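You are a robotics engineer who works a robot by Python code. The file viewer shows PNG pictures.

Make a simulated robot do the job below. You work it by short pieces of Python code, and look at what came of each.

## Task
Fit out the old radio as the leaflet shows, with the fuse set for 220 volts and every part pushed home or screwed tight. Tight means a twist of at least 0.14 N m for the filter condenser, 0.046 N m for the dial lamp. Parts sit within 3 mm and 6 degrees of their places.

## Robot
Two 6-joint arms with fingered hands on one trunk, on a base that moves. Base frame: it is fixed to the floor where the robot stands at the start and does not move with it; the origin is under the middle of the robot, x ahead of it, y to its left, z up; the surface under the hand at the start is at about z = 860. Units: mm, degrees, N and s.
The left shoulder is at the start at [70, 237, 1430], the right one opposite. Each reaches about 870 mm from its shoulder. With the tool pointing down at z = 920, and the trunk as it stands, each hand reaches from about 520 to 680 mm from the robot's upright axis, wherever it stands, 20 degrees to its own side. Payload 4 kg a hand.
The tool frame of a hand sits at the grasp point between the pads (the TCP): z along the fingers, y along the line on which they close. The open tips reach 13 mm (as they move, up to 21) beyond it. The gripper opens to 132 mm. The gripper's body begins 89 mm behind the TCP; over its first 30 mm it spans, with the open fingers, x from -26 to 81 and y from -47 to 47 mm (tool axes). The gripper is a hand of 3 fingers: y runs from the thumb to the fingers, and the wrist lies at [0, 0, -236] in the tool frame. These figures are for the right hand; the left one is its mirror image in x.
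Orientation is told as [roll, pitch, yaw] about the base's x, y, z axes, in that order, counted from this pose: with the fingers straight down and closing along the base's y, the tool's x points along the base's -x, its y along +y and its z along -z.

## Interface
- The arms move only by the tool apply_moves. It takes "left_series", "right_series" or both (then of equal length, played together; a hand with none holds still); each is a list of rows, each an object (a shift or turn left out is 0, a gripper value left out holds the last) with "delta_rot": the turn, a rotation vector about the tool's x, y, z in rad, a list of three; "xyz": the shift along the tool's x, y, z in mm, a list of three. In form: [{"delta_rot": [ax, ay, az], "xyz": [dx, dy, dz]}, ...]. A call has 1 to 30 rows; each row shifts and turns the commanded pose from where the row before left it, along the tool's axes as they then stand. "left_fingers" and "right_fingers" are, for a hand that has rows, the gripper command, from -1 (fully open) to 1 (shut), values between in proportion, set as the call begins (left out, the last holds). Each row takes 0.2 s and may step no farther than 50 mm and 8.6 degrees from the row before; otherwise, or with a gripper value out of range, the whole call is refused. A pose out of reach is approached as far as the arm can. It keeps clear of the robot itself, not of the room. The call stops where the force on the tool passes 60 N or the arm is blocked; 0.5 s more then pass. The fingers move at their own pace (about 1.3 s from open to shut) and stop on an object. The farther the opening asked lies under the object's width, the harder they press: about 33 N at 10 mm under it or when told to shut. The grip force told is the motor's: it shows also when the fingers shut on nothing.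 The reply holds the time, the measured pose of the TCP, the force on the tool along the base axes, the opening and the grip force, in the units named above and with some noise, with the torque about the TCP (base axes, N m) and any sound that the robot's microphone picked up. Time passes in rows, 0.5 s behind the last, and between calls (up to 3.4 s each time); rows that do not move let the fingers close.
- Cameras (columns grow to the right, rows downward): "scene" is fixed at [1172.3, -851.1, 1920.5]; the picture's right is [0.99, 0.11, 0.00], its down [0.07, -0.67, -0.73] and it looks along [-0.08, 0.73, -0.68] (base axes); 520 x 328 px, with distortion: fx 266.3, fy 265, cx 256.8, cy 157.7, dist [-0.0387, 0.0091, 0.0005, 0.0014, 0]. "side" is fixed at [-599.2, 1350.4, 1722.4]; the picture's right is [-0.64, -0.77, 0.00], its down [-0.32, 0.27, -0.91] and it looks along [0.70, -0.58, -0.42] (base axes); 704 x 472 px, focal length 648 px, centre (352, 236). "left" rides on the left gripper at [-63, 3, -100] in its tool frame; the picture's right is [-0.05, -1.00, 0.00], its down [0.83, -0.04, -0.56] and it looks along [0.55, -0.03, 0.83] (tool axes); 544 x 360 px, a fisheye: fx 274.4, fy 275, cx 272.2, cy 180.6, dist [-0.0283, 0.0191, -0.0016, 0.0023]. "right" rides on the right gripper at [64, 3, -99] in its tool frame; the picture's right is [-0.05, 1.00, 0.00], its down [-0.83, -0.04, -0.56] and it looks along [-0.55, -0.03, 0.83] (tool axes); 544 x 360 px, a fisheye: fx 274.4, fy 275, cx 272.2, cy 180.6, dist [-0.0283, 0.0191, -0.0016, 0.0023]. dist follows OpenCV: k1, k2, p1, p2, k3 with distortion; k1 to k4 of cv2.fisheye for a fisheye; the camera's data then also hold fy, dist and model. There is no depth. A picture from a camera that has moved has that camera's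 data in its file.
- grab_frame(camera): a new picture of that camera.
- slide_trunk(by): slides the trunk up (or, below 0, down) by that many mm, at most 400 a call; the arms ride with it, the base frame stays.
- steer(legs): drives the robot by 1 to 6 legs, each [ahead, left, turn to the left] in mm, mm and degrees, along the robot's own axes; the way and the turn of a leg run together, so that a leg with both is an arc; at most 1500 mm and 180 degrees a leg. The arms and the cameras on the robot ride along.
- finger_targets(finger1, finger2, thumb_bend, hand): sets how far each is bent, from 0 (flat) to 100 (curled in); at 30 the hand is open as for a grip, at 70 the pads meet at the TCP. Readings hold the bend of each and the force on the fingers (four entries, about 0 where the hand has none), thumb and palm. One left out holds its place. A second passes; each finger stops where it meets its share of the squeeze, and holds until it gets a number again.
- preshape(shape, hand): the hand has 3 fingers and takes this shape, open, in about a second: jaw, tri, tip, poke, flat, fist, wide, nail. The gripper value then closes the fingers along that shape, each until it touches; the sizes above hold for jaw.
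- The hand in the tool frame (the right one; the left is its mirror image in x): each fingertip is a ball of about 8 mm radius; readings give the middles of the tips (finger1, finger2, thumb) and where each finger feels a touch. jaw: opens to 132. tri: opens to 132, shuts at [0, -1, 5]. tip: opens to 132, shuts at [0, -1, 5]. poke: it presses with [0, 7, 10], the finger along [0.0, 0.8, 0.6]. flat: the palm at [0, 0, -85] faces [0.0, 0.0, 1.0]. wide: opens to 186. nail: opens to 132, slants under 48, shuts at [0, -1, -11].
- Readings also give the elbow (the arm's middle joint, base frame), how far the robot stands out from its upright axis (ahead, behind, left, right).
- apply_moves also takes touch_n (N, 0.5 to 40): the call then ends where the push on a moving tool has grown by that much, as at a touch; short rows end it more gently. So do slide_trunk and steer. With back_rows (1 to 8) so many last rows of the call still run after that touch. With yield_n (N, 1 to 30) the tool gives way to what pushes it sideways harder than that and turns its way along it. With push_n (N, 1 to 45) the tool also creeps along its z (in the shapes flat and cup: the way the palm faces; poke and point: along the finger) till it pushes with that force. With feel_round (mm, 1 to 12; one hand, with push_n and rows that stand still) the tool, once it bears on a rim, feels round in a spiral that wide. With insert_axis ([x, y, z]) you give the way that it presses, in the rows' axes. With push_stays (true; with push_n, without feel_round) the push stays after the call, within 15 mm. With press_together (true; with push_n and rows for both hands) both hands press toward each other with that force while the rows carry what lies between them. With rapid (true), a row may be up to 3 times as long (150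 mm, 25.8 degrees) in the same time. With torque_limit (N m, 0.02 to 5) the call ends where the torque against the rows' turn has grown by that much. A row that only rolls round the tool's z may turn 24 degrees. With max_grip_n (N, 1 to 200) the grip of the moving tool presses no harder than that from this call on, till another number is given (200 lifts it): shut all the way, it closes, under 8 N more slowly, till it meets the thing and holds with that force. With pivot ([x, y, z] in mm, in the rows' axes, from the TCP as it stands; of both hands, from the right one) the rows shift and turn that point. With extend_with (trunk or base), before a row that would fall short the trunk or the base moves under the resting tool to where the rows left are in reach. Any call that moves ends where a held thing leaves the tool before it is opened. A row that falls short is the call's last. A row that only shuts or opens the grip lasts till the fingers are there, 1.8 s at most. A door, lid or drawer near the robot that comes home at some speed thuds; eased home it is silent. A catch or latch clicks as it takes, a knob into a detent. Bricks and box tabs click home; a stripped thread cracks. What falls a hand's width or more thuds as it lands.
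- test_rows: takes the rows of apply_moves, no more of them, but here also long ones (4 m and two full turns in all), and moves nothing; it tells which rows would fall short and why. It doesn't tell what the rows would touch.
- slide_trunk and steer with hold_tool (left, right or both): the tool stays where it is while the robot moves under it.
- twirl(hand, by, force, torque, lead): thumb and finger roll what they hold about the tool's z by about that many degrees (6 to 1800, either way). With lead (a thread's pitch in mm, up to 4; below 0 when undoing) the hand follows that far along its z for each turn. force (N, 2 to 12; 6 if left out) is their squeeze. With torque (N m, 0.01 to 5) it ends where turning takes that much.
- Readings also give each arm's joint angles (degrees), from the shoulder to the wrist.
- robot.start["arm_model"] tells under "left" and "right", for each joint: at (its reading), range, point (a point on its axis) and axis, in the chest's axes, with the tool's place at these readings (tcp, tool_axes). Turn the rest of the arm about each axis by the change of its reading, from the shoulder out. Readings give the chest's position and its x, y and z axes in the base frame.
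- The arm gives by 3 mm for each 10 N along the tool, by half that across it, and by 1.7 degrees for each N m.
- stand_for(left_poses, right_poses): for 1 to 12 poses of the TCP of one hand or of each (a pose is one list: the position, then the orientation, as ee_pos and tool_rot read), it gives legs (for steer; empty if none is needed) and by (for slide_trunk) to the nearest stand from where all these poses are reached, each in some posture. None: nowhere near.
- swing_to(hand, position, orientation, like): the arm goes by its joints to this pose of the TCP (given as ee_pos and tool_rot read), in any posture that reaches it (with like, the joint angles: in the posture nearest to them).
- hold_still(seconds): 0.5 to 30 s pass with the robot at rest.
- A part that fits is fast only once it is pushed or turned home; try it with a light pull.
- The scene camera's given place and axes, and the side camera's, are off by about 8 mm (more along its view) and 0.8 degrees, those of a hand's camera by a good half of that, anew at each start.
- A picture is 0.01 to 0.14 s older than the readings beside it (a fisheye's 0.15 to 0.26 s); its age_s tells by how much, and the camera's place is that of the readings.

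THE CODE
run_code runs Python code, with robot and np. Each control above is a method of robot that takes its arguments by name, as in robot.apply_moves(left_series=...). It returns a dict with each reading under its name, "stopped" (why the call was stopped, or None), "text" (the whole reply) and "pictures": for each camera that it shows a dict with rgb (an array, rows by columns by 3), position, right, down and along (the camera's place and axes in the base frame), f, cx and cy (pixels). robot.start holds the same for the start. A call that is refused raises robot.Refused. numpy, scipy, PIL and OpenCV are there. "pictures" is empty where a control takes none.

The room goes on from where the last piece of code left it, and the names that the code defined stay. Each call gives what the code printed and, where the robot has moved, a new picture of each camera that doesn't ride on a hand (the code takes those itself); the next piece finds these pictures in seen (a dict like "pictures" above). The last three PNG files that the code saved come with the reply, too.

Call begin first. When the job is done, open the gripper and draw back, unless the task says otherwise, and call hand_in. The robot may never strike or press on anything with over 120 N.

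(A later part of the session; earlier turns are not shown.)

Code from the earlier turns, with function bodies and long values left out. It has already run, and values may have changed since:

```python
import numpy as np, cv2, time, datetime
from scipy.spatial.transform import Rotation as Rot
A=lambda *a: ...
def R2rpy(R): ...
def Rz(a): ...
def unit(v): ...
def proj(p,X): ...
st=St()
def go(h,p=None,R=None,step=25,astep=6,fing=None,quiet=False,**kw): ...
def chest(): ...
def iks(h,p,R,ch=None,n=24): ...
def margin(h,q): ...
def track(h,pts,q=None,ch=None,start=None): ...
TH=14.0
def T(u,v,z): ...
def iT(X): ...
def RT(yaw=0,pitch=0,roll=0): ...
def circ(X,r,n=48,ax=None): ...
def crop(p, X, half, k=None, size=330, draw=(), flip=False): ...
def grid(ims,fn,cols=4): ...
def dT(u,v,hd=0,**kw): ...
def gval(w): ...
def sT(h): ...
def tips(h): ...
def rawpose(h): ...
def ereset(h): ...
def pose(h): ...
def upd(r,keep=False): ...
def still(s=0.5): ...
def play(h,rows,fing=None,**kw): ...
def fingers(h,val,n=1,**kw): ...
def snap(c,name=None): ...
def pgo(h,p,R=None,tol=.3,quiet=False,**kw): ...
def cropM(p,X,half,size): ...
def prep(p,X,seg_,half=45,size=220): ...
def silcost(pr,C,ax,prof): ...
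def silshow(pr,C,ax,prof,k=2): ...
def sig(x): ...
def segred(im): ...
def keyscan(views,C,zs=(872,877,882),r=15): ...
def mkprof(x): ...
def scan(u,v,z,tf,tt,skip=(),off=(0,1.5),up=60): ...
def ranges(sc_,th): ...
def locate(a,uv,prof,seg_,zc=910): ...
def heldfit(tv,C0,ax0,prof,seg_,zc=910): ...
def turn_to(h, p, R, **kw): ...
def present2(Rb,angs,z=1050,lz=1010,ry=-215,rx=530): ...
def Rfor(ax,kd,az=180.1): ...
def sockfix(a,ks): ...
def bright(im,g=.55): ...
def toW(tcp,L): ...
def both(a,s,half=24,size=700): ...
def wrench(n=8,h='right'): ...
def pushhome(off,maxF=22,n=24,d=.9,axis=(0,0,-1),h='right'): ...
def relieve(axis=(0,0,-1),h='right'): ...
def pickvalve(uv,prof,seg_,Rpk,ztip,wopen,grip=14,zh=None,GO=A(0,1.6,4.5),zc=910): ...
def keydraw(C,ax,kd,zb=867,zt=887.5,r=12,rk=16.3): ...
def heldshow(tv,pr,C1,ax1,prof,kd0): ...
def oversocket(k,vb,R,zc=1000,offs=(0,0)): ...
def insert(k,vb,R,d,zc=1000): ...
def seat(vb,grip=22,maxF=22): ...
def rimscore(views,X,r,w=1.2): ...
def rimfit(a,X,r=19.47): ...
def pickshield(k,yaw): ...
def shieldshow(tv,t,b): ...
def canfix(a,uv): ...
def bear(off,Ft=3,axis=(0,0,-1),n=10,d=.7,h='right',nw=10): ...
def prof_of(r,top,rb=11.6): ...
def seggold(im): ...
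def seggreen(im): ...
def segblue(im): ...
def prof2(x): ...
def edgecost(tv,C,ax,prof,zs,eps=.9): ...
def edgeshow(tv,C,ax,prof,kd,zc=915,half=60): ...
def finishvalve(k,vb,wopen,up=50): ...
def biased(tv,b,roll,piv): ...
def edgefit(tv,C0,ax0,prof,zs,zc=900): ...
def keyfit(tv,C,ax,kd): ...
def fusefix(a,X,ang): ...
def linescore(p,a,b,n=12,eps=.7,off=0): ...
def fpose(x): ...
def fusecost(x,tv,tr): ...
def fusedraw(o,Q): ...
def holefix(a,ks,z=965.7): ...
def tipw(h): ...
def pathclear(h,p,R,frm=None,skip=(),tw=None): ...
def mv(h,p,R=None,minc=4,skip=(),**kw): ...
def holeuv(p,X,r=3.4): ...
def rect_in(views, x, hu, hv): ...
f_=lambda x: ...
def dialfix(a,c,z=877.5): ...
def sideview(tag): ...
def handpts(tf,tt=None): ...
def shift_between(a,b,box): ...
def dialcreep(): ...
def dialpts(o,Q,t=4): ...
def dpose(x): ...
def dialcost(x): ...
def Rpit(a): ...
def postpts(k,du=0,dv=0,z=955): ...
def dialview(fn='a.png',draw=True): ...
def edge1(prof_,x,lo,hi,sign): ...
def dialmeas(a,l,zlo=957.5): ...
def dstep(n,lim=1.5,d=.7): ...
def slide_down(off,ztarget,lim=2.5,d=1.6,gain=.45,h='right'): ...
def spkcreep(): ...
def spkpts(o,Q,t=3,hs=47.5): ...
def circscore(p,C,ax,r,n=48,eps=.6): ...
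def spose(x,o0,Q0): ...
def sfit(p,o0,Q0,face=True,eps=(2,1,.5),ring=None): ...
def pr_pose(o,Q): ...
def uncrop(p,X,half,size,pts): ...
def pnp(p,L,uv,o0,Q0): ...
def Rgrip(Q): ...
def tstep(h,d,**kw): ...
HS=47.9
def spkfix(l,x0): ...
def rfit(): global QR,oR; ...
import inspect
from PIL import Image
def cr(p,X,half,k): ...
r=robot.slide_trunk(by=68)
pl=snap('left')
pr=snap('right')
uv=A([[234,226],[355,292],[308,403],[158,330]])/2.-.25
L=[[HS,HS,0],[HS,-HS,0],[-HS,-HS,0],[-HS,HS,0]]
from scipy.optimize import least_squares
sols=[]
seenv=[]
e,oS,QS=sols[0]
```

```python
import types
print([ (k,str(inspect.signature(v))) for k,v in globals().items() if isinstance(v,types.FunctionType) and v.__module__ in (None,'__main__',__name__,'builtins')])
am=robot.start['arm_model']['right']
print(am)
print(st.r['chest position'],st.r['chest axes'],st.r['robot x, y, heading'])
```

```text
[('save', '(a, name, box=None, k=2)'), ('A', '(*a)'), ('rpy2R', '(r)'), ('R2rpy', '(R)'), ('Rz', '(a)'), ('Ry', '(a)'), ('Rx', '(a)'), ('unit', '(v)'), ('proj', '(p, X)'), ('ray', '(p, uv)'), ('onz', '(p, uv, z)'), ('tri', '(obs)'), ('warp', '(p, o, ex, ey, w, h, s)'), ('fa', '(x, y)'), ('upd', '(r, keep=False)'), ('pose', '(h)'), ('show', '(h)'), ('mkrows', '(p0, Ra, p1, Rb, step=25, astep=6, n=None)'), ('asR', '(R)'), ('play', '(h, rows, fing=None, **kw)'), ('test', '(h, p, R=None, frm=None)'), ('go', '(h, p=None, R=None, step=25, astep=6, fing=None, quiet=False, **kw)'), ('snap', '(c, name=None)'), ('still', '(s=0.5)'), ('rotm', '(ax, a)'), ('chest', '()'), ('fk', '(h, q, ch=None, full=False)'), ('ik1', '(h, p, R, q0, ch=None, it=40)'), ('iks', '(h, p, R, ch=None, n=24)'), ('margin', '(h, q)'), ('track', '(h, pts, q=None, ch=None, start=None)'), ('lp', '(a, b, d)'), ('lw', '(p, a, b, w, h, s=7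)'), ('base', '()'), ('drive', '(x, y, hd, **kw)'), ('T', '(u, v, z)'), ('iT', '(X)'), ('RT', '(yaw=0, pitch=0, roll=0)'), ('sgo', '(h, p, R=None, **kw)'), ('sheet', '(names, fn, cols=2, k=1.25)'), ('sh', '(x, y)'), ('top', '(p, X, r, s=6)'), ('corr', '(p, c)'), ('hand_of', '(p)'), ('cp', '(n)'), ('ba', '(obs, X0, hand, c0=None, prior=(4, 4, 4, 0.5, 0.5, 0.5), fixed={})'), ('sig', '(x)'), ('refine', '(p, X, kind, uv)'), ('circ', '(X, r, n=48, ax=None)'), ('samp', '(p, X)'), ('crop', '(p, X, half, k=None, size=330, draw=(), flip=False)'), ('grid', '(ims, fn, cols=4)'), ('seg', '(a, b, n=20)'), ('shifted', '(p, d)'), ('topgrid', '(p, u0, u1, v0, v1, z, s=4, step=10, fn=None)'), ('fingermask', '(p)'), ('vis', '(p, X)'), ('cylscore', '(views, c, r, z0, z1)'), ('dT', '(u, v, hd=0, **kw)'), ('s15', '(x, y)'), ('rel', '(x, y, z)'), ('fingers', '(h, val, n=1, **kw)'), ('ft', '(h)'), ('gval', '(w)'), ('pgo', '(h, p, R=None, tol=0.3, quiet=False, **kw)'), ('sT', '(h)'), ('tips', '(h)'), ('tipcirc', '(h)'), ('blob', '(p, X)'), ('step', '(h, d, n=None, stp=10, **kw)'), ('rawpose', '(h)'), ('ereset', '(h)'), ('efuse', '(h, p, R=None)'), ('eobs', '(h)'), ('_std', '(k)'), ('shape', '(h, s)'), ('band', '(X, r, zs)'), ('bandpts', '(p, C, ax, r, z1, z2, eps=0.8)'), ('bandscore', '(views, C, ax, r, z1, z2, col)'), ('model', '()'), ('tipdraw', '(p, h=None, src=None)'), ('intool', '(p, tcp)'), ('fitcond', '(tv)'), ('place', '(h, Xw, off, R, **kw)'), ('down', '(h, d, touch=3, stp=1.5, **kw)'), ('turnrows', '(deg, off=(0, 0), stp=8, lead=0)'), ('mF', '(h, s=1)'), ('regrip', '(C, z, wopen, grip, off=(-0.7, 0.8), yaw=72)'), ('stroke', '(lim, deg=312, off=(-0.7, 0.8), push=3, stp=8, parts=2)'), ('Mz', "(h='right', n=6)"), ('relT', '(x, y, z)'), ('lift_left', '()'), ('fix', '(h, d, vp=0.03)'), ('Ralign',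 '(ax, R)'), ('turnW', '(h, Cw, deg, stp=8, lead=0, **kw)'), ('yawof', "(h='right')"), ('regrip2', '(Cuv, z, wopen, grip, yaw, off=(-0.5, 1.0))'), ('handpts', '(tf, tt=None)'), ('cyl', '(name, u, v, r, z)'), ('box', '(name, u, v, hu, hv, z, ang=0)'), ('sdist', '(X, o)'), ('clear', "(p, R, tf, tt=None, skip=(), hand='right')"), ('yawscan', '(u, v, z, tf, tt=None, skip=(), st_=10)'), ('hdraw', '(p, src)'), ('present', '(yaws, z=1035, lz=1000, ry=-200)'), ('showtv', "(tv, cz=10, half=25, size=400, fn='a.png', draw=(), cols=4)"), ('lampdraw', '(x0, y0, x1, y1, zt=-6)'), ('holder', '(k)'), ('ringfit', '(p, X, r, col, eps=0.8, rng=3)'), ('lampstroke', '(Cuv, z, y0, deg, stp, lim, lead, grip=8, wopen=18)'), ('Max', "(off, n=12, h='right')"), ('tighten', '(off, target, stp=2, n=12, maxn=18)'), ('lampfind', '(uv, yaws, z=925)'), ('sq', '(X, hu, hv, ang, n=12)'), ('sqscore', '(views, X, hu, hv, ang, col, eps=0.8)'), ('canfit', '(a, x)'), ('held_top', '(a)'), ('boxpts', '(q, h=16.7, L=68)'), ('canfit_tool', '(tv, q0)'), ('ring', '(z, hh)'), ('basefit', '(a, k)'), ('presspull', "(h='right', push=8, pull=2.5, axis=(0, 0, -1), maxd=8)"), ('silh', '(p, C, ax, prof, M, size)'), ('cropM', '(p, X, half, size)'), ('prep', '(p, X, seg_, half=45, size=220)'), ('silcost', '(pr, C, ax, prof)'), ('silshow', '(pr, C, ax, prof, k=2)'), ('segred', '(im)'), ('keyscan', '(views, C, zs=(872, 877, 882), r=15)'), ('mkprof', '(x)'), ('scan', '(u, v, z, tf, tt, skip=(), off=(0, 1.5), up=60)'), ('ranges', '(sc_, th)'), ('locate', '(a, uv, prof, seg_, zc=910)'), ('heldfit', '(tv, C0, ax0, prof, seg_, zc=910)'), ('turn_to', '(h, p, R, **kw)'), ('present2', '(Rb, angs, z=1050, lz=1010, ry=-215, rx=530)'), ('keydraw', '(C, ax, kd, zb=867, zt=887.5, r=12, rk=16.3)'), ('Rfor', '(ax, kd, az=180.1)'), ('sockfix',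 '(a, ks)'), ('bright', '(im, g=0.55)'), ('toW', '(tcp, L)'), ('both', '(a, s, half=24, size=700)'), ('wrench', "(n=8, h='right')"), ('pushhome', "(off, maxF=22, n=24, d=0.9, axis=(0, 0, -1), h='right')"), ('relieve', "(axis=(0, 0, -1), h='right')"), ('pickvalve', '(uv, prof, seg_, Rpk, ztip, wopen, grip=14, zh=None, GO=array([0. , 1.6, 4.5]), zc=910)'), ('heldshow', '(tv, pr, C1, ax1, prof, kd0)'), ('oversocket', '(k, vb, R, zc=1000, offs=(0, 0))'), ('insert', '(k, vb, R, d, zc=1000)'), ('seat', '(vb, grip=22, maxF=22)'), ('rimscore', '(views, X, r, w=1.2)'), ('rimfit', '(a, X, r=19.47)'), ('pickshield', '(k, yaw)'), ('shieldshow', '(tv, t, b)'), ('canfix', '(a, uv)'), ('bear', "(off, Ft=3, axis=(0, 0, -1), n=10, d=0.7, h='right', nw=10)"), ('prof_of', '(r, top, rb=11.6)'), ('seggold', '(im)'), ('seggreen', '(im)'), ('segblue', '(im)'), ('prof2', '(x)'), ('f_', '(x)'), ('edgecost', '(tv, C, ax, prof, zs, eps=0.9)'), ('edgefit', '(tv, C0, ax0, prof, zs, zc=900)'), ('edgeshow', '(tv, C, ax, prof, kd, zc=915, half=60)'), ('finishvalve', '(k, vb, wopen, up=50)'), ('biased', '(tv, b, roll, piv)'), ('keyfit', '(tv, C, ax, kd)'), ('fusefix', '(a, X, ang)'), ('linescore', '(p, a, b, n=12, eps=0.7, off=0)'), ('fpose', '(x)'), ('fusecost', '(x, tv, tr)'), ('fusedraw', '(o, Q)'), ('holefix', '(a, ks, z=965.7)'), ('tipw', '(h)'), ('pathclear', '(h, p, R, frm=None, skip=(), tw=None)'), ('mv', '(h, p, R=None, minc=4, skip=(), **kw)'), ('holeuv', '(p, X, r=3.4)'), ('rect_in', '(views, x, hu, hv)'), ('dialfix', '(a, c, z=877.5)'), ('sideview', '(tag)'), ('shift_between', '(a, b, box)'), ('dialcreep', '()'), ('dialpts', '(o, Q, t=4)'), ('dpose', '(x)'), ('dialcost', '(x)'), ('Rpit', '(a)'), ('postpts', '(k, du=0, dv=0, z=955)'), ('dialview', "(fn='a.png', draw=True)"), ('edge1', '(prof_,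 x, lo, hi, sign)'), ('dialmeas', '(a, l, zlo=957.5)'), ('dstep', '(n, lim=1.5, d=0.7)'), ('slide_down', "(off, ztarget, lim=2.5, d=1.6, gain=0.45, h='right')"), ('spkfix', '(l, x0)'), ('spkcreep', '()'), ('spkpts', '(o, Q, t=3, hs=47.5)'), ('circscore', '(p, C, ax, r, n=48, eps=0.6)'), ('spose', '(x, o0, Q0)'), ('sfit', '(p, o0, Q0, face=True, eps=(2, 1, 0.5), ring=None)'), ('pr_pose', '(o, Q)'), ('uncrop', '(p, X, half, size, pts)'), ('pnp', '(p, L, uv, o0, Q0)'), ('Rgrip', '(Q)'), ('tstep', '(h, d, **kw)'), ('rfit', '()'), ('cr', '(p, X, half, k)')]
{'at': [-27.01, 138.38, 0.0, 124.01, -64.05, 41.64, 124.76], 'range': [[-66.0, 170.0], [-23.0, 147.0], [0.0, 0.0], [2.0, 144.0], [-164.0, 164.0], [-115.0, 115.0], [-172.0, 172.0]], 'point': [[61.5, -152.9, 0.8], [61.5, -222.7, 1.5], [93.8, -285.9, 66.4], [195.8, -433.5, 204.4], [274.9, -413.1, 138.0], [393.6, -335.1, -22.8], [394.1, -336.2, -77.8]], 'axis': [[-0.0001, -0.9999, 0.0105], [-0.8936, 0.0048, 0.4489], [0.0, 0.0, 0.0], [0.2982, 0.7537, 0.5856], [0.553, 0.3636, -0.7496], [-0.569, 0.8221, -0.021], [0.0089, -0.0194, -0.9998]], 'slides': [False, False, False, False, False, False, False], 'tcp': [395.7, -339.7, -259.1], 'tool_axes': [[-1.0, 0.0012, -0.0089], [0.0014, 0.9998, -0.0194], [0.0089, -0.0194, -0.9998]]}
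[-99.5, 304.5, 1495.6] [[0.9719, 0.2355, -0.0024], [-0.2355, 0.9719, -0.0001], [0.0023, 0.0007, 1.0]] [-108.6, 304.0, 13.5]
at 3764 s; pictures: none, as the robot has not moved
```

```python
ch=chest(); print(ch)
p,R=pose('right'); s=iks('right',p,R); print(s)
Tm=Rz(TH)
def chs(u,v,hd,dz=0):
    b=T(u,v,0); Rb=Rz(TH+hd); return (b+Rb@A(9,-1.7,1498.6+dz),Rb)
n_=unit(Tm@A(.81,.22,.57)); dn=unit(A(0,0,-1)-n_*(n_@A(0,0,-1)))
P=T(347,246,943)
def Rp(sign): y=sign*n_; return np.stack([np.cross(y,dn),y,dn],1)
for nm,sg in (('A fingers on face',1),('B fingers on back',-1)):
    for bu in (-250,-150,-50):
        for bv in (320,450,550):
            s=iks('right',P,Rp(sg),chs(bu,bv,0,0),n=12)
            print(nm,bu,bv,[(np.round(q,0).tolist(),round(margin('right',q))) for q in s][:3])
```

```text
(array([ -99.5,  304.5, 1495.6]), array([[ 0.97, -0.24,  0.  ],
       [ 0.24,  0.97,  0.  ],
       [-0.  , -0.  ,  1.  ]]))
[array([  24.02,    5.67,    0.  ,   32.78,   99.08,  -99.  , -122.48]), array([ 24.08,   5.66,   0.  ,  32.68, -80.94,  99.02,  57.48])]
A fingers on face -250 320 [([11.0, -15.0, 0.0, 72.0, -7.0, -50.0, -14.0], 8)]
A fingers on face -250 450 [([10.0, 1.0, 0.0, 76.0, 13.0, -53.0, -20.0], 24)]
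A fingers on face -250 550 [([11.0, 14.0, 0.0, 72.0, 29.0, -52.0, -25.0], 37), ([11.0, 14.0, 0.0, 72.0, -151.0, 52.0, 155.0], 13)]
A fingers on face -150 320 [([-9.0, -21.0, 0.0, 93.0, -9.0, -52.0, -21.0], 2)]
A fingers on face -150 450 [([-9.0, 2.0, 0.0, 96.0, 13.0, -55.0, -18.0], 25)]
A fingers on face -150 550 [([-8.0, 19.0, 0.0, 93.0, 30.0, -52.0, -18.0], 42), ([-8.0, 19.0, 0.0, 93.0, -150.0, 52.0, 162.0], 10)]
A fingers on face -50 320 []
A fingers on face -50 450 [([-26.0, 3.0, 0.0, 110.0, 13.0, -52.0, -18.0], 26)]
A fingers on face -50 550 [([-27.0, 25.0, 0.0, 107.0, 30.0, -45.0, -11.0], 37), ([-27.0, 25.0, 0.0, 107.0, -150.0, 45.0, 169.0], 3)]
B fingers on back -250 320 [([11.0, -15.0, 0.0, 72.0, -7.0, -50.0, 166.0], 6)]
B fingers on back -250 450 [([10.0, 1.0, 0.0, 76.0, 13.0, -53.0, 160.0], 12)]
B fingers on back -250 550 [([11.0, 14.0, 0.0, 72.0, -151.0, 52.0, -25.0], 13), ([11.0, 14.0, 0.0, 72.0, 29.0, -52.0, 155.0], 17)]
B fingers on back -150 320 [([-9.0, -21.0, 0.0, 93.0, -9.0, -52.0, 159.0], 2)]
B fingers on back -150 450 [([-9.0, 2.0, 0.0, 96.0, 13.0, -55.0, 162.0], 10)]
B fingers on back -150 550 [([-8.0, 19.0, 0.0, 93.0, -150.0, 52.0, -18.0], 14), ([-8.0, 19.0, 0.0, 93.0, 30.0, -51.0, 162.0], 10)]
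B fingers on back -50 320 []
B fingers on back -50 450 [([-26.0, 3.0, 0.0, 110.0, 13.0, -52.0, 162.0], 10)]
B fingers on back -50 550 [([-27.0, 25.0, 0.0, 107.0, -150.0, 45.0, -11.0], 14), ([-27.0, 25.0, 0.0, 107.0, 30.0, -45.0, 169.0], 3)]
at 3764 s; pictures: none, as the robot has not moved
```

```python
for nm,yw in (('A',90),('B',-90)):
    for bu,bv in ((-200,100),(-120,100),(-50,100),(-120,160),(-50,160),(-120,220)):
        out=[]
        for z in (990,1065):
            s=iks('right',T(394,-129,z),RT(yw),chs(bu,bv,0,0),n=10)
            out.append([(np.round(q,0).astype(int).tolist(),round(margin('right',q))) for q in s][:2])
        print(nm,bu,bv,out)
```

```text
A -200 100 [[], []]
A -120 100 [[], []]
A -50 100 [[], []]
A -120 160 [[], []]
A -50 160 [[], []]
A -120 220 [[], [([20, 20, 0, 87, -160, 108, -1], 4)]]
B -200 100 [[([35, 0, 0, 56, 1, -90, 0], 23)], [([35, 0, 0, 68, 1, -104, 0], 11)]]
B -120 100 [[([18, 0, 0, 81, 1, -99, 0], 16)], [([20, 0, 0, 92, 1, -112, 0], 3)]]
B -50 100 [[([5, 0, 0, 98, 1, -103, 0], 12)], []]
B -120 160 [[([18, 9, 0, 80, 9, -98, -1], 17)], [([20, 10, 0, 91, 11, -111, 0], 4)]]
B -50 160 [[([5, 11, 0, 97, 12, -102, 1], 13)], [([8, 14, 0, 107, 16, -114, 5], 1)]]
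B -120 220 [[([19, 17, 0, 77, 17, -96, -4], 19)], [([20, 20, 0, 87, 20, -108, -1], 7)]]
at 3764 s; pictures: none, as the robot has not moved
```

```python
fingers('right',gval(34)); fingers('left',gval(60))
dT(-200,520)
sT('left'); sT('right')
Rv=RT(-85,-80)
print(track('left',[(T(262,640,1060),Rv)]))
print(track('right',[(P-dn*110+A(0,0,20),Rp(-1))]))
print(iks('right',P-dn*110,Rp(-1)), iks('right',P,Rp(-1)))
```

```text
base [-316.7  452.2   14. ]
base uv [-197.9   515.38]
left t 3771.8 uvz [ 276.5  612.5 1062.3] rpy [-89.9  -0.1   0.5] F [1.  0.8 0.4] M [0.019, -0.005, -0.01] w 59.6 g 0.1 q [ 16  10   0  53  98 -96  69]
right t 3771.8 uvz [ 272.9  467.5 1051.2] rpy [96.7 -0.3  0.3] F [-0.7  0.4  0.6] M [-0.005, -0.019, 0.04] w 35.7 g 0.1 q [  21    5    0   39   99  -97 -120]
(array([  7.,  13.,   0.,  72.,  93., -87., -10.]), np.float64(19.6), np.float64(0.0))
(array([ -10.,   27.,    0.,  114.,   30.,  -68., -172.]), np.float64(0.0), np.float64(42.3))
[array([ -10.65,   24.98,    0.  ,  111.45, -150.8 ,   64.98,   -6.52])] [array([   1.12,   12.49,    0.  ,   85.32, -155.78,   54.18,  -20.  ]), array([  1.11,  12.51,   0.  ,  85.33,  24.25, -54.19, 160.01])]
at 3772 s; pictures: scene, side
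```

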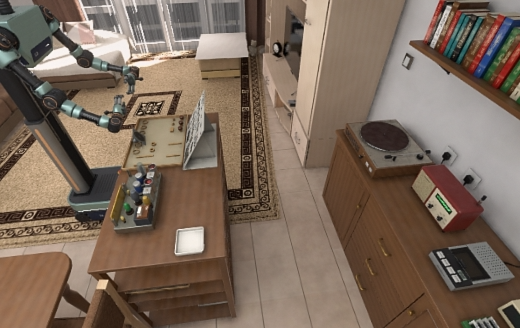

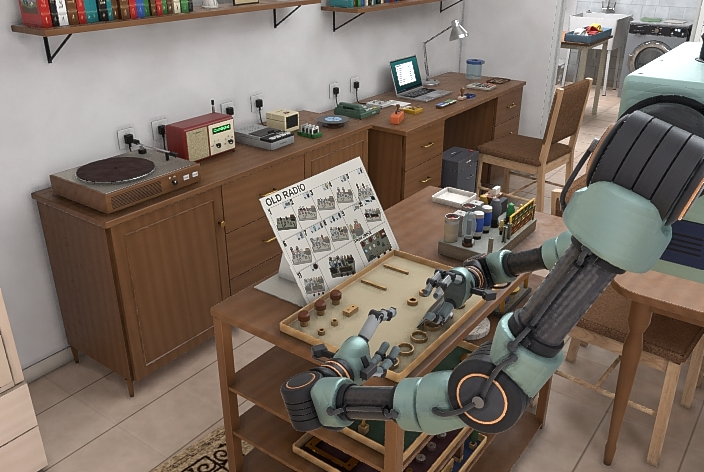

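```python
Hi=T(350,270,1060)
pts=[(T(320,330,1060),RT(0,0,40)),(Hi,RT(0)),(Hi,RT(-90)),(Hi,RT(-180)),(Hi,RT(-245)),(P-dn*80,Rp(-1))]
print(R2rpy(Rz(-TH)@pose('right')[1]), iT(RT(0,0,40)[:,2]), iT(pose('right')[1][:,2]))
for i in range(1,len(pts)+1): print(track('right',pts[:i]))
```

```text
[96.7 -0.3  0.3] [-0.    0.64 -0.77] [-0.01  0.99  0.12]
(array([ 20.,  16.,   0.,  78.,  56., -99., -87.]), np.float64(16.1), np.float64(0.2))
(array([  27.,    4.,    0.,   81.,    4., -108.,  -90.]), np.float64(6.7), np.float64(0.2))
(array([  27.,    4.,    0.,   81.,    4., -108.,   -0.]), np.float64(6.7), np.float64(0.2))
(array([  27.,    4.,    0.,   81.,    4., -108.,   90.]), np.float64(6.7), np.float64(0.2))
(array([  27.,    4.,    0.,   81.,    4., -108.,  155.]), np.float64(6.7), np.float64(0.2))
(array([ -8.,  21.,   0., 105.,  27., -63., 169.]), np.float64(2.9), np.float64(0.2))
at 3772 s; pictures: none, as the robot has not moved
```

```python
for p_,R_ in pts[:5]: go('right',p_,R_,quiet=True)
go('right',P-dn*70,Rp(-1),quiet=True)
sT('right')
print(track('left',[(T(290,600,1060),Rv),(T(310,400,990),Rv)]))
go('left',T(290,600,1060),Rv,quiet=True); fingers('left',-1)
pgo('left',T(320,420,985),Rv,quiet=True); sT('left')
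still(.5)
pl=snap('left'); pr=snap('right')
Image.fromarray(pr['rgb']).resize((1088,720),Image.LANCZOS).save('a2.png')
Image.fromarray(pl['rgb']).resize((1088,720),Image.LANCZOS).save('a1.png')
```

```text
right t 3789.2 uvz [ 308.6  235.1 1000.5] rpy [-34.1  -0.  105.2] F [0.  0.1 0. ] M [0.012, 0.049, 0.03] w 35.4 g 0.1 q [ -8  18   0 105  24 -63 168]
(array([ 36., -12.,   0.,  13.,  82., -68., -39.]), np.float64(10.8), np.float64(0.2))
NOT REACHED by model (array([ 40., -10.,   0.,   5.,  85., -68., -43.]), np.float64(3.4), np.float64(5.0))
Traceback (most recent call last):
  File "code234", line 6, in <module>
    pgo('left',T(320,420,985),Rv,quiet=True); sT('left')
    ~~~^^^^^^^^^^^^^^^^^^^^^^^^^^^^^^^^^^^^^
RuntimeError: reach
at 3794 s; pictures: scene, side
```

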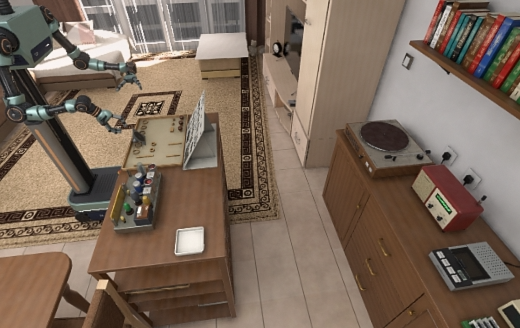

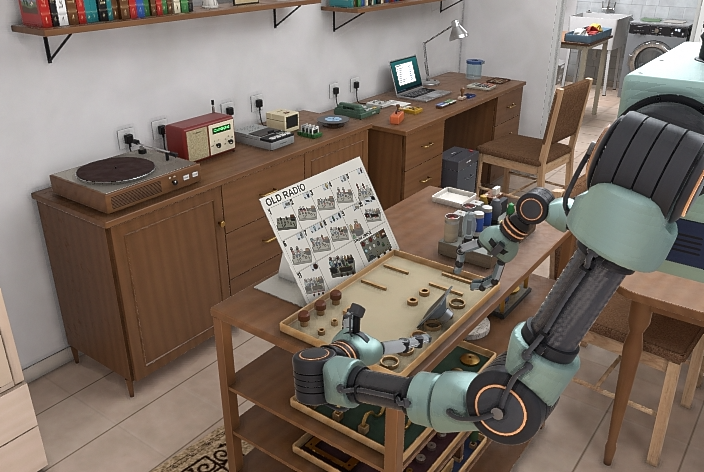

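```python
sT('left')
def slide(by,hold=None):
    kw={'hold_tool':hold} if hold else {}
    r=robot.slide_trunk(by=by,**kw); upd(r); ereset('left'); ereset('right'); print('trunk',r['trunk travel left (down, up)'],r['stopped'])
slide(-70,'both'); sT('left'); sT('right')
tgt=T(305,420,975)
print(track('left',[(tgt,Rv)]))
pgo('left',tgt,Rv,quiet=True); sT('left')
still(.5)
pl=snap('left'); pr=snap('right')
Image.fromarray(pr['rgb']).resize((1088,720),Image.LANCZOS).save('a2.png')
Image.fromarray(pl['rgb']).resize((1088,720),Image.LANCZOS).save('a1.png')
```

```text
left t 3793.9 uvz [ 290.2  600.2 1059.6] rpy [  0.7 -79.9 -85.7] F [0.9 0.2 0.3] M [0.032, 0.002, 0.02] w 132.2 g 0.1 q [ 11   9   0  67  90 -87 -11]
  !! right hand out of reach, approached as far as the arm can: row 1
trunk [-896.0, 44.0] None
left t 3795.2 uvz [ 289.   600.2 1059.3] rpy [  0.4 -79.9 -85.5] F [-1.4 -0.6 -0.1] M [0.032, 0.044, -0.02] w 132.2 g 0.0 q [ 10  10   0  77  90 -87  -3]
right t 3795.2 uvz [ 308.8  235.  1001.8] rpy [-33.9   0.1 105.2] F [-0.4 -0.  -0.4] M [-0.029, 0.048, -0.02] w 35.4 g 0.1 q [ -7  20   0 112  25 -69 172]
(array([ 22., -11.,   0.,  43.,  74., -73., -22.]), np.float64(11.5), np.float64(0.1))
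  !! left hand out of reach, approached as far as the arm can: row 8 (row 8: the arm would meet the robot's body; short by 11.0 mm and 0.0 degrees)
  !! left hand out of reach, approached as far as the arm can: row 1 (row 1: the arm would meet the robot's body; short by 13.0 mm and 0.0 degrees)
  !! left hand out of reach, approached as far as the arm can: row 1 (row 1: the arm would meet the robot's body; short by 12.0 mm and 0.0 degrees)
left t 3798.6 uvz [304.8 430.2 980.5] rpy [  0.6 -79.8 -85.5] F [ 0.5  0.4 -0.2] M [0.012, 0.007, 0.02] w 132.2 g 0.0 q [ 19 -10   0  49  75 -76 -20]
at 3799 s; pictures: scene, side, a2.png, a1.png
```

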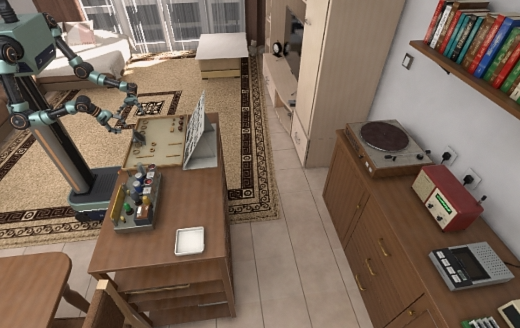

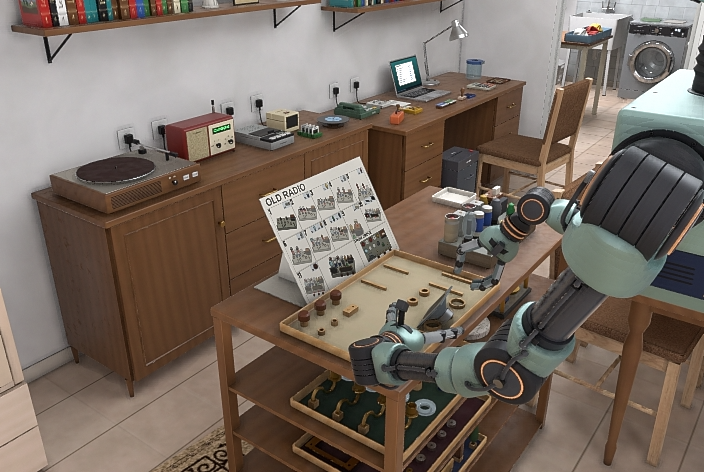

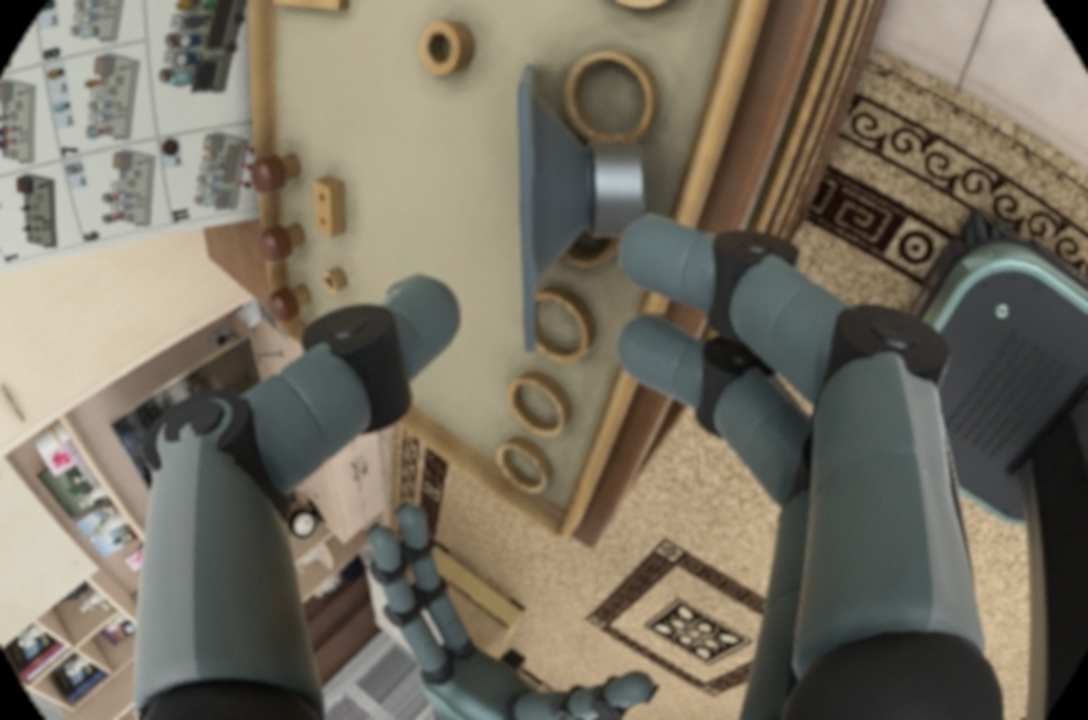

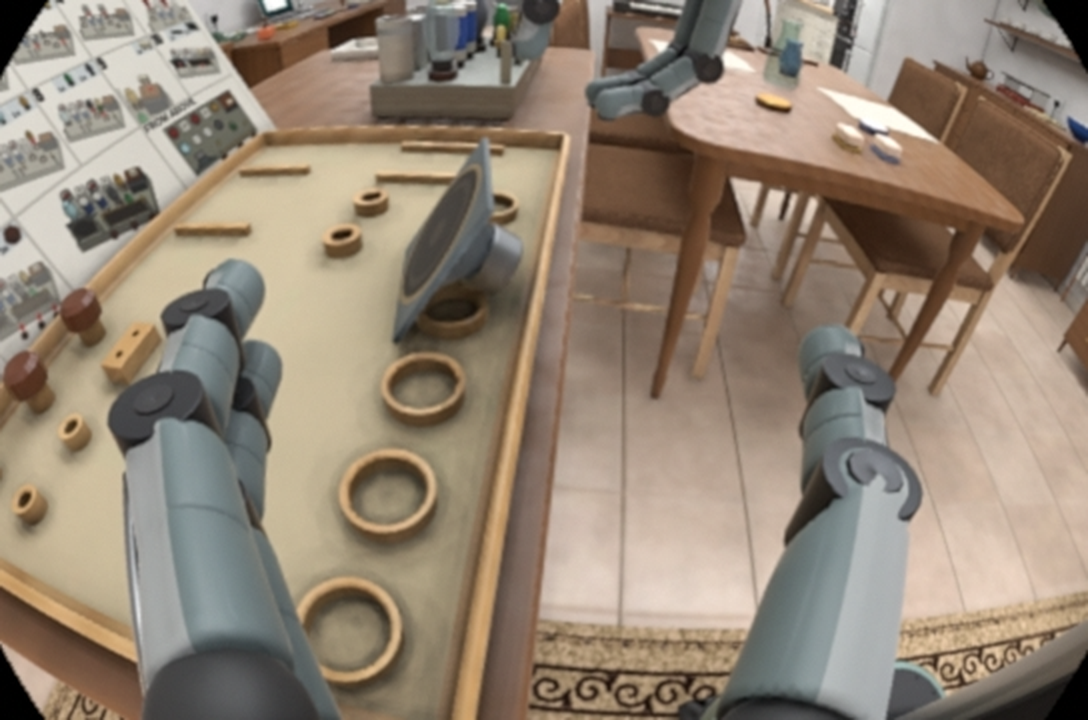

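```python
Image.fromarray(np.hstack([cr(pl,T(365,250,905),65,6),cr(pr,T(365,250,905),78,5)])).save('b.png')
print(proj(pl,T(365,250,905)[None]),proj(pr,T(365,250,905)[None]))
```

```text
[[232.05 113.55]] [[276.48  89.97]]
at 3799 s; pictures: b.png
```

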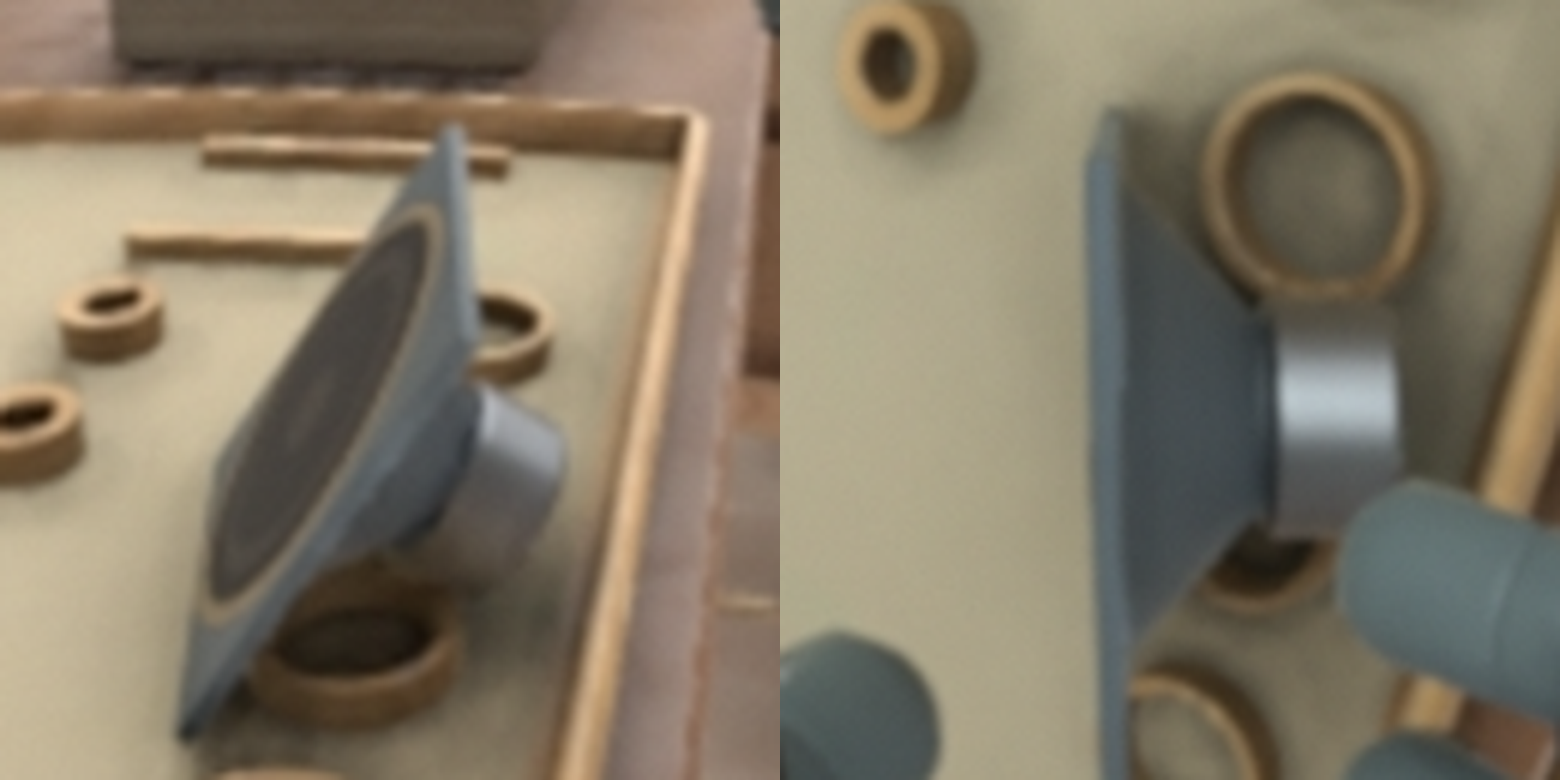

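```python
def uc(x0,y0,k,pts,ox=0): return (A(pts)-A(ox,0)+.5)/k-.5+A(x0,y0)
# speaker frame: z = from face to magnet, y = up the slope, x = y cross z
z0=-n_; y0=-dn; Q0=np.stack([np.cross(y0,z0),y0,z0],1); print(iT(Q0[:,0]))
sx=np.sign(iT(Q0[:,0])[1])   # sign of +v in speaker x
o0=T(372,251,907)
Ll=[[-sx*HS,HS,0],[sx*HS,HS,0],[sx*HS,-HS,0],[-sx*HS,-HS,0]]; ul=uc(167,48,6,[(445,125),(466,345),(178,735),(217,460)])
Lr=[[-sx*HS,-HS,0],[-sx*HS,HS,0],[-sx*HS,-HS,4],[sx*HS,HS,0],[sx*HS,HS,4]]; ur=np.vstack([uc(198,11,5,[(1103,110),(1088,165),(1122,110)],780),A([[525,350],[536,350]])/2-.25])
def res(x):
    o,Q=spose(x,o0,Q0); return np.r_[(proj(pl,o+A(Ll)@Q.T)-ul).ravel(),(proj(pr,o+A(Lr)@Q.T)-ur).ravel()]
s_=least_squares(res,np.zeros(6)); print(s_.fun.round(1)); oS,QS=spose(s_.x,o0,Q0)
print(iT(oS),iT(QS[:,0]),iT(QS[:,2]))
for l in Ll: print(iT(oS+QS@A(l)))
def spk_all(o,Q): return spkpts(o,Q,4,HS)+[circ(o+Q[:,2]*4,40,40,Q[:,2]),circ(o+Q[:,2]*25,19.7,32,Q[:,2])]
grid([crop(pl,oS,70,size=760,draw=spk_all(oS,QS)),crop(pr,oS+QS[:,1]*15,75,size=760,draw=spk_all(oS,QS))],'b.png',2)
```

```text
[ 0.26 -0.97  0.  ]
[ 1.7  0.4  0.3 -0.5 -0.5  1.1  0.2  0.2 -0.3 -0.1 -0.8 -0.   0.2 -0.2  0.1 -0.1 -0.1 -0.2]
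[377.79 258.45 905.23] [ 0.21 -0.98 -0.  ] [-0.8  -0.17 -0.57]
[361.23 205.74 944.43]
[340.88 299.36 944.64]
[394.34 311.15 866.03]
[414.69 217.54 865.82]
at 3799 s; pictures: b.png
```

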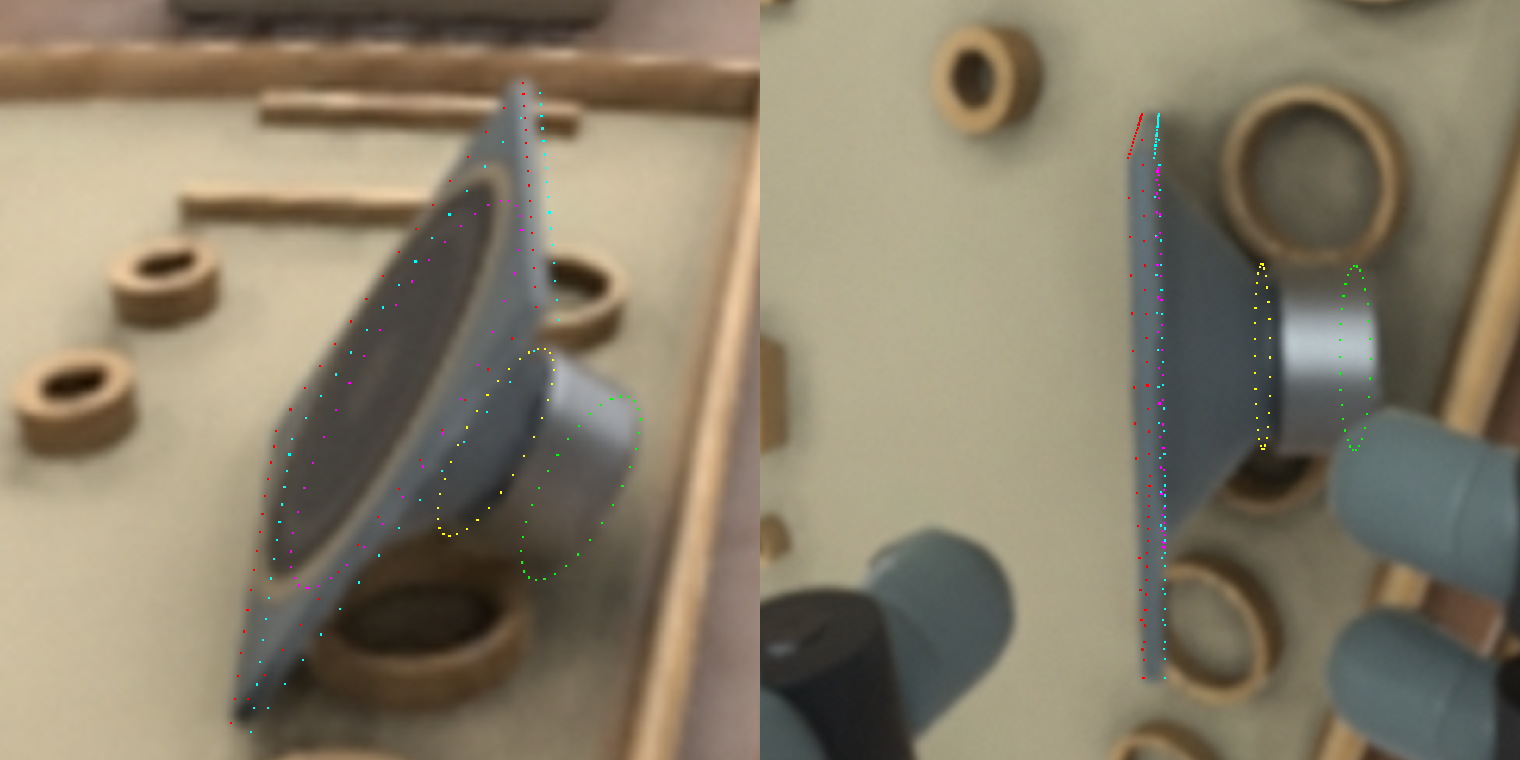

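```python
def Rpinch(Q):
    y=Q[:,2]; z=-Q[:,1]; return np.stack([np.cross(y,z),y,z],1)
def Ppinch(o,Q,back=0,ys=47.6): return o+Q@A(0,ys+back,2.4)
print(track('right',[(Ppinch(oS,QS,30),Rpinch(QS)),(Ppinch(oS,QS,0),Rpinch(QS))]))
pgo('right',Ppinch(oS,QS,30),Rpinch(QS),quiet=True); fingers('right',gval(22)); sT('right'); print(st.r['right_fingertips']); 
still(.5); pl=snap('left'); pr=snap('right')
grid([crop(pl,oS+QS[:,1]*25,70,size=760,draw=spk_all(oS,QS)),crop(pr,oS+QS[:,1]*35,65,size=760,draw=spk_all(oS,QS))],'b.png',2)
print(tips('right'))
```

```text
(array([  0.,  12.,   0.,  94.,  20., -60., 167.]), np.float64(1.4), np.float64(0.0))
right t 3803.5 uvz [332.8 248.7 967.5] rpy [-34.9  -0.1 102.3] F [-0.2  0.5 -0.6] M [0.0, 0.0, 0.01] w 19.7 g 0.1 q [ -4  13   0 103  19 -64 170]
[[12.1, 18.1, 4.8], [-12.3, 17.4, 5.5], [0.2, -17.9, 3.8]]
[[256.28 305.41 951.9 ]
 [246.29 327.02 952.13]
 [279.18 331.26 975.65]]
at 3804 s; pictures: scene, side, b.png
```

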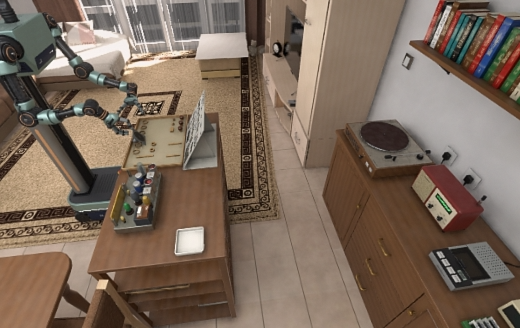

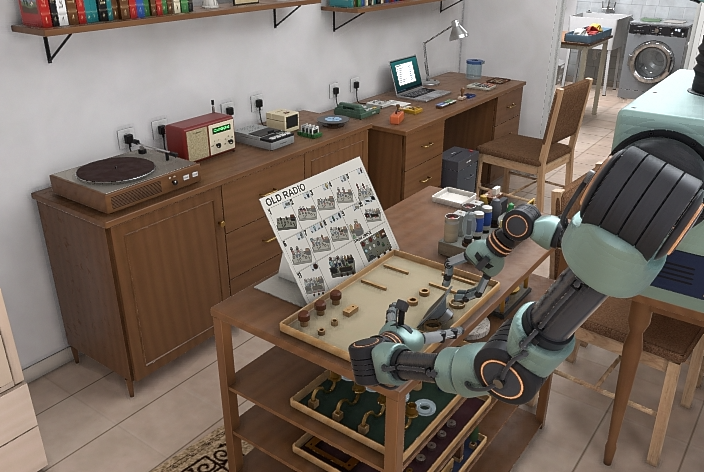

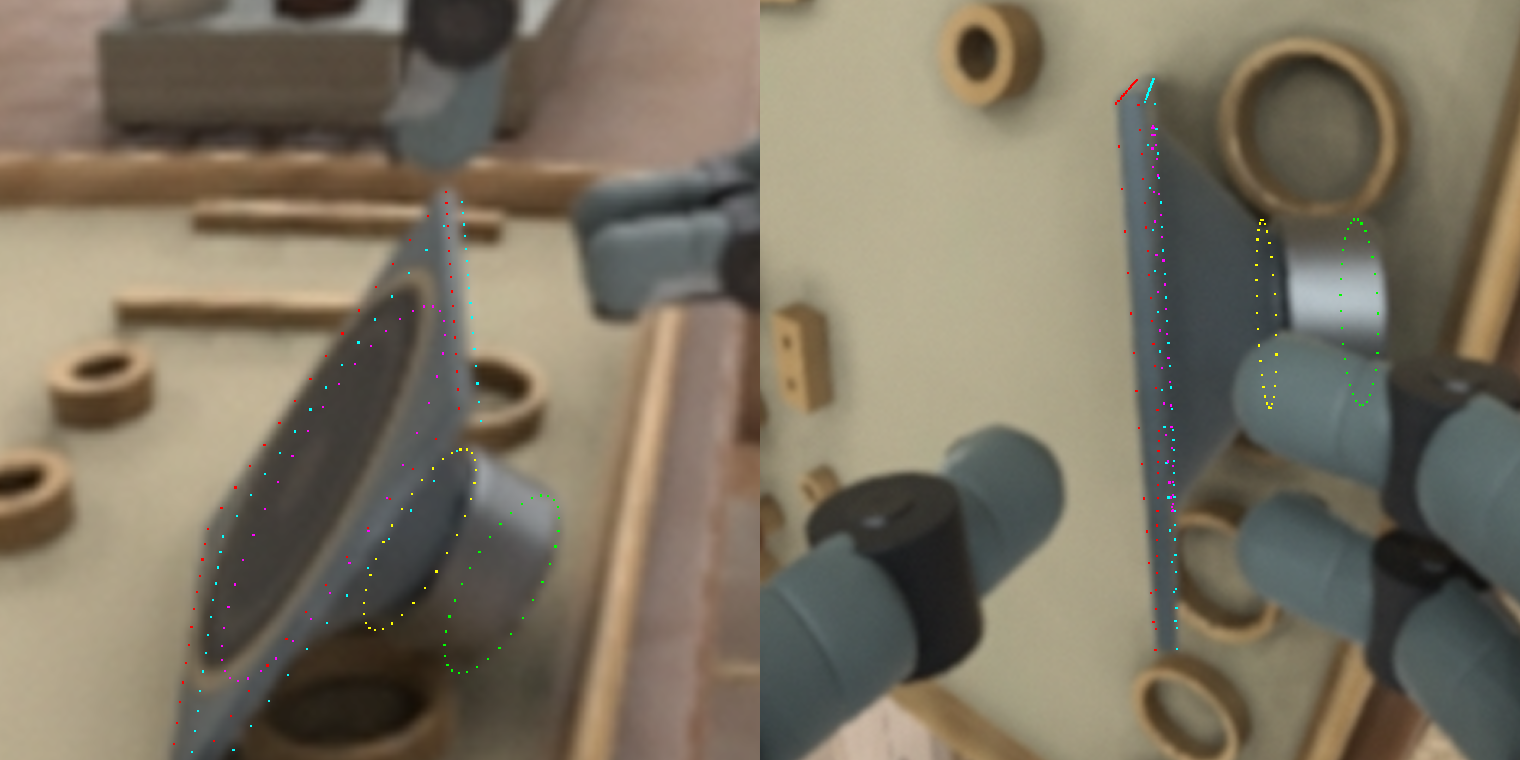

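```python
pgo('right',Ppinch(oS,QS,10),Rpinch(QS),quiet=True)
r=go('right',Ppinch(oS,QS,0),Rpinch(QS),step=2,quiet=True,touch_n=2)
pgo('right',Ppinch(oS,QS,0),Rpinch(QS),quiet=True)
fingers('right',gval(12))
sT('right'); print(st.r['right_fingertips'],st.r['right_finger forces'])
still(.5); pl=snap('left'); pr=snap('right')
tp=tips('right'); print('tips in speaker frame',((tp-oS)@QS).round(1))
def tipc(p): return [circ(t,8,24,unit(t-p['position'])) for t in tips('right')]
Ct=oS+QS[:,1]*44
grid([crop(pl,Ct,35,size=760,draw=spk_all(oS,QS)[:2]+tipc(pl)),crop(pr,Ct,55,size=760,draw=spk_all(oS,QS)[:2]+tipc(pr))],'b.png',2)
```

```text
right t 3808.7 uvz [349.3 252.2 942.9] rpy [-34.9  -0.1 102.3] F [ 0.2  0.7 -0.2] M [0.012, 0.007, -0.03] w 12.4 g 0.0 q [ -1  11   0  96  18 -60 167]
[[11.9, 13.9, 4.9], [-11.9, 14.4, 5.4], [0.3, -16.5, 3.9]] [0.0, 0.0, 0.0, 0.0, 0.1, 0.1]
tips in speaker frame [[ 12.   42.8  16.6]
 [-12.3  42.2  17. ]
 [  0.4  43.8 -13.8]]
at 3809 s; pictures: scene, side, b.png
```

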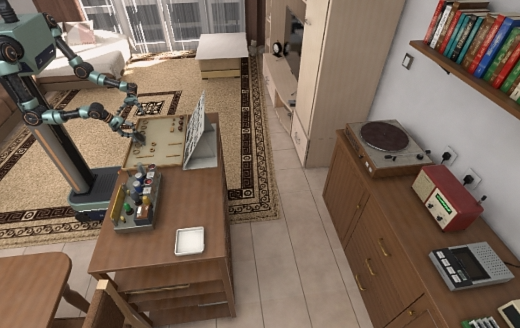

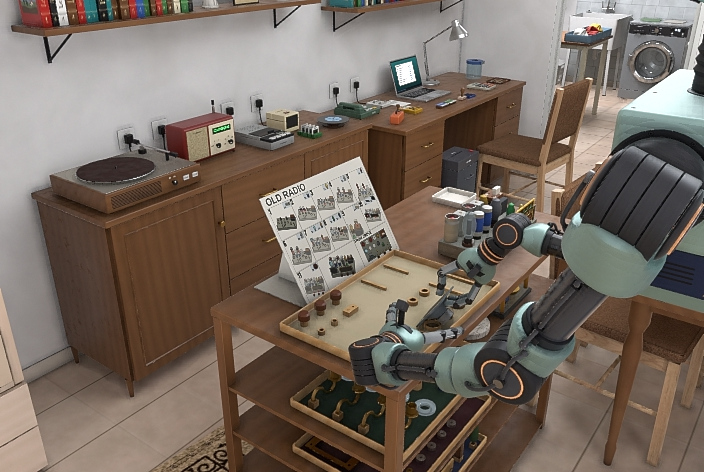

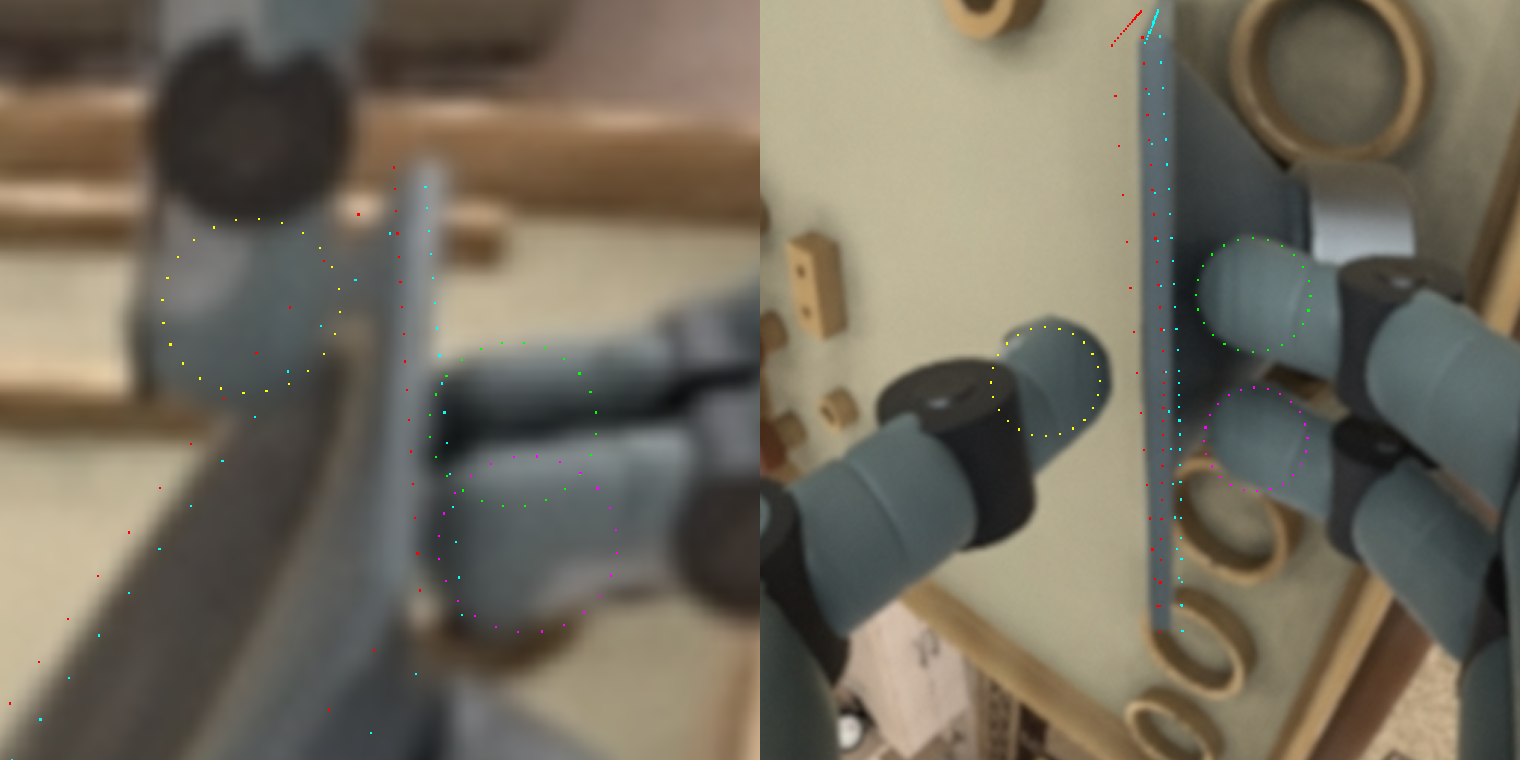

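```python
Image.fromarray(np.hstack([cr(pl,T(365,250,905),65,6),cr(pr,T(360,250,925),130,3)])).save('b.png')
print(proj(pl,T(365,250,905)[None]),proj(pr,T(360,250,925)[None]))
Image.fromarray(pr['rgb']).resize((1088,720),Image.LANCZOS).save('a2.png')
```

```text
[[231.7  113.73]] [[272.45 130.36]]
at 3809 s; pictures: b.png, a2.png
```

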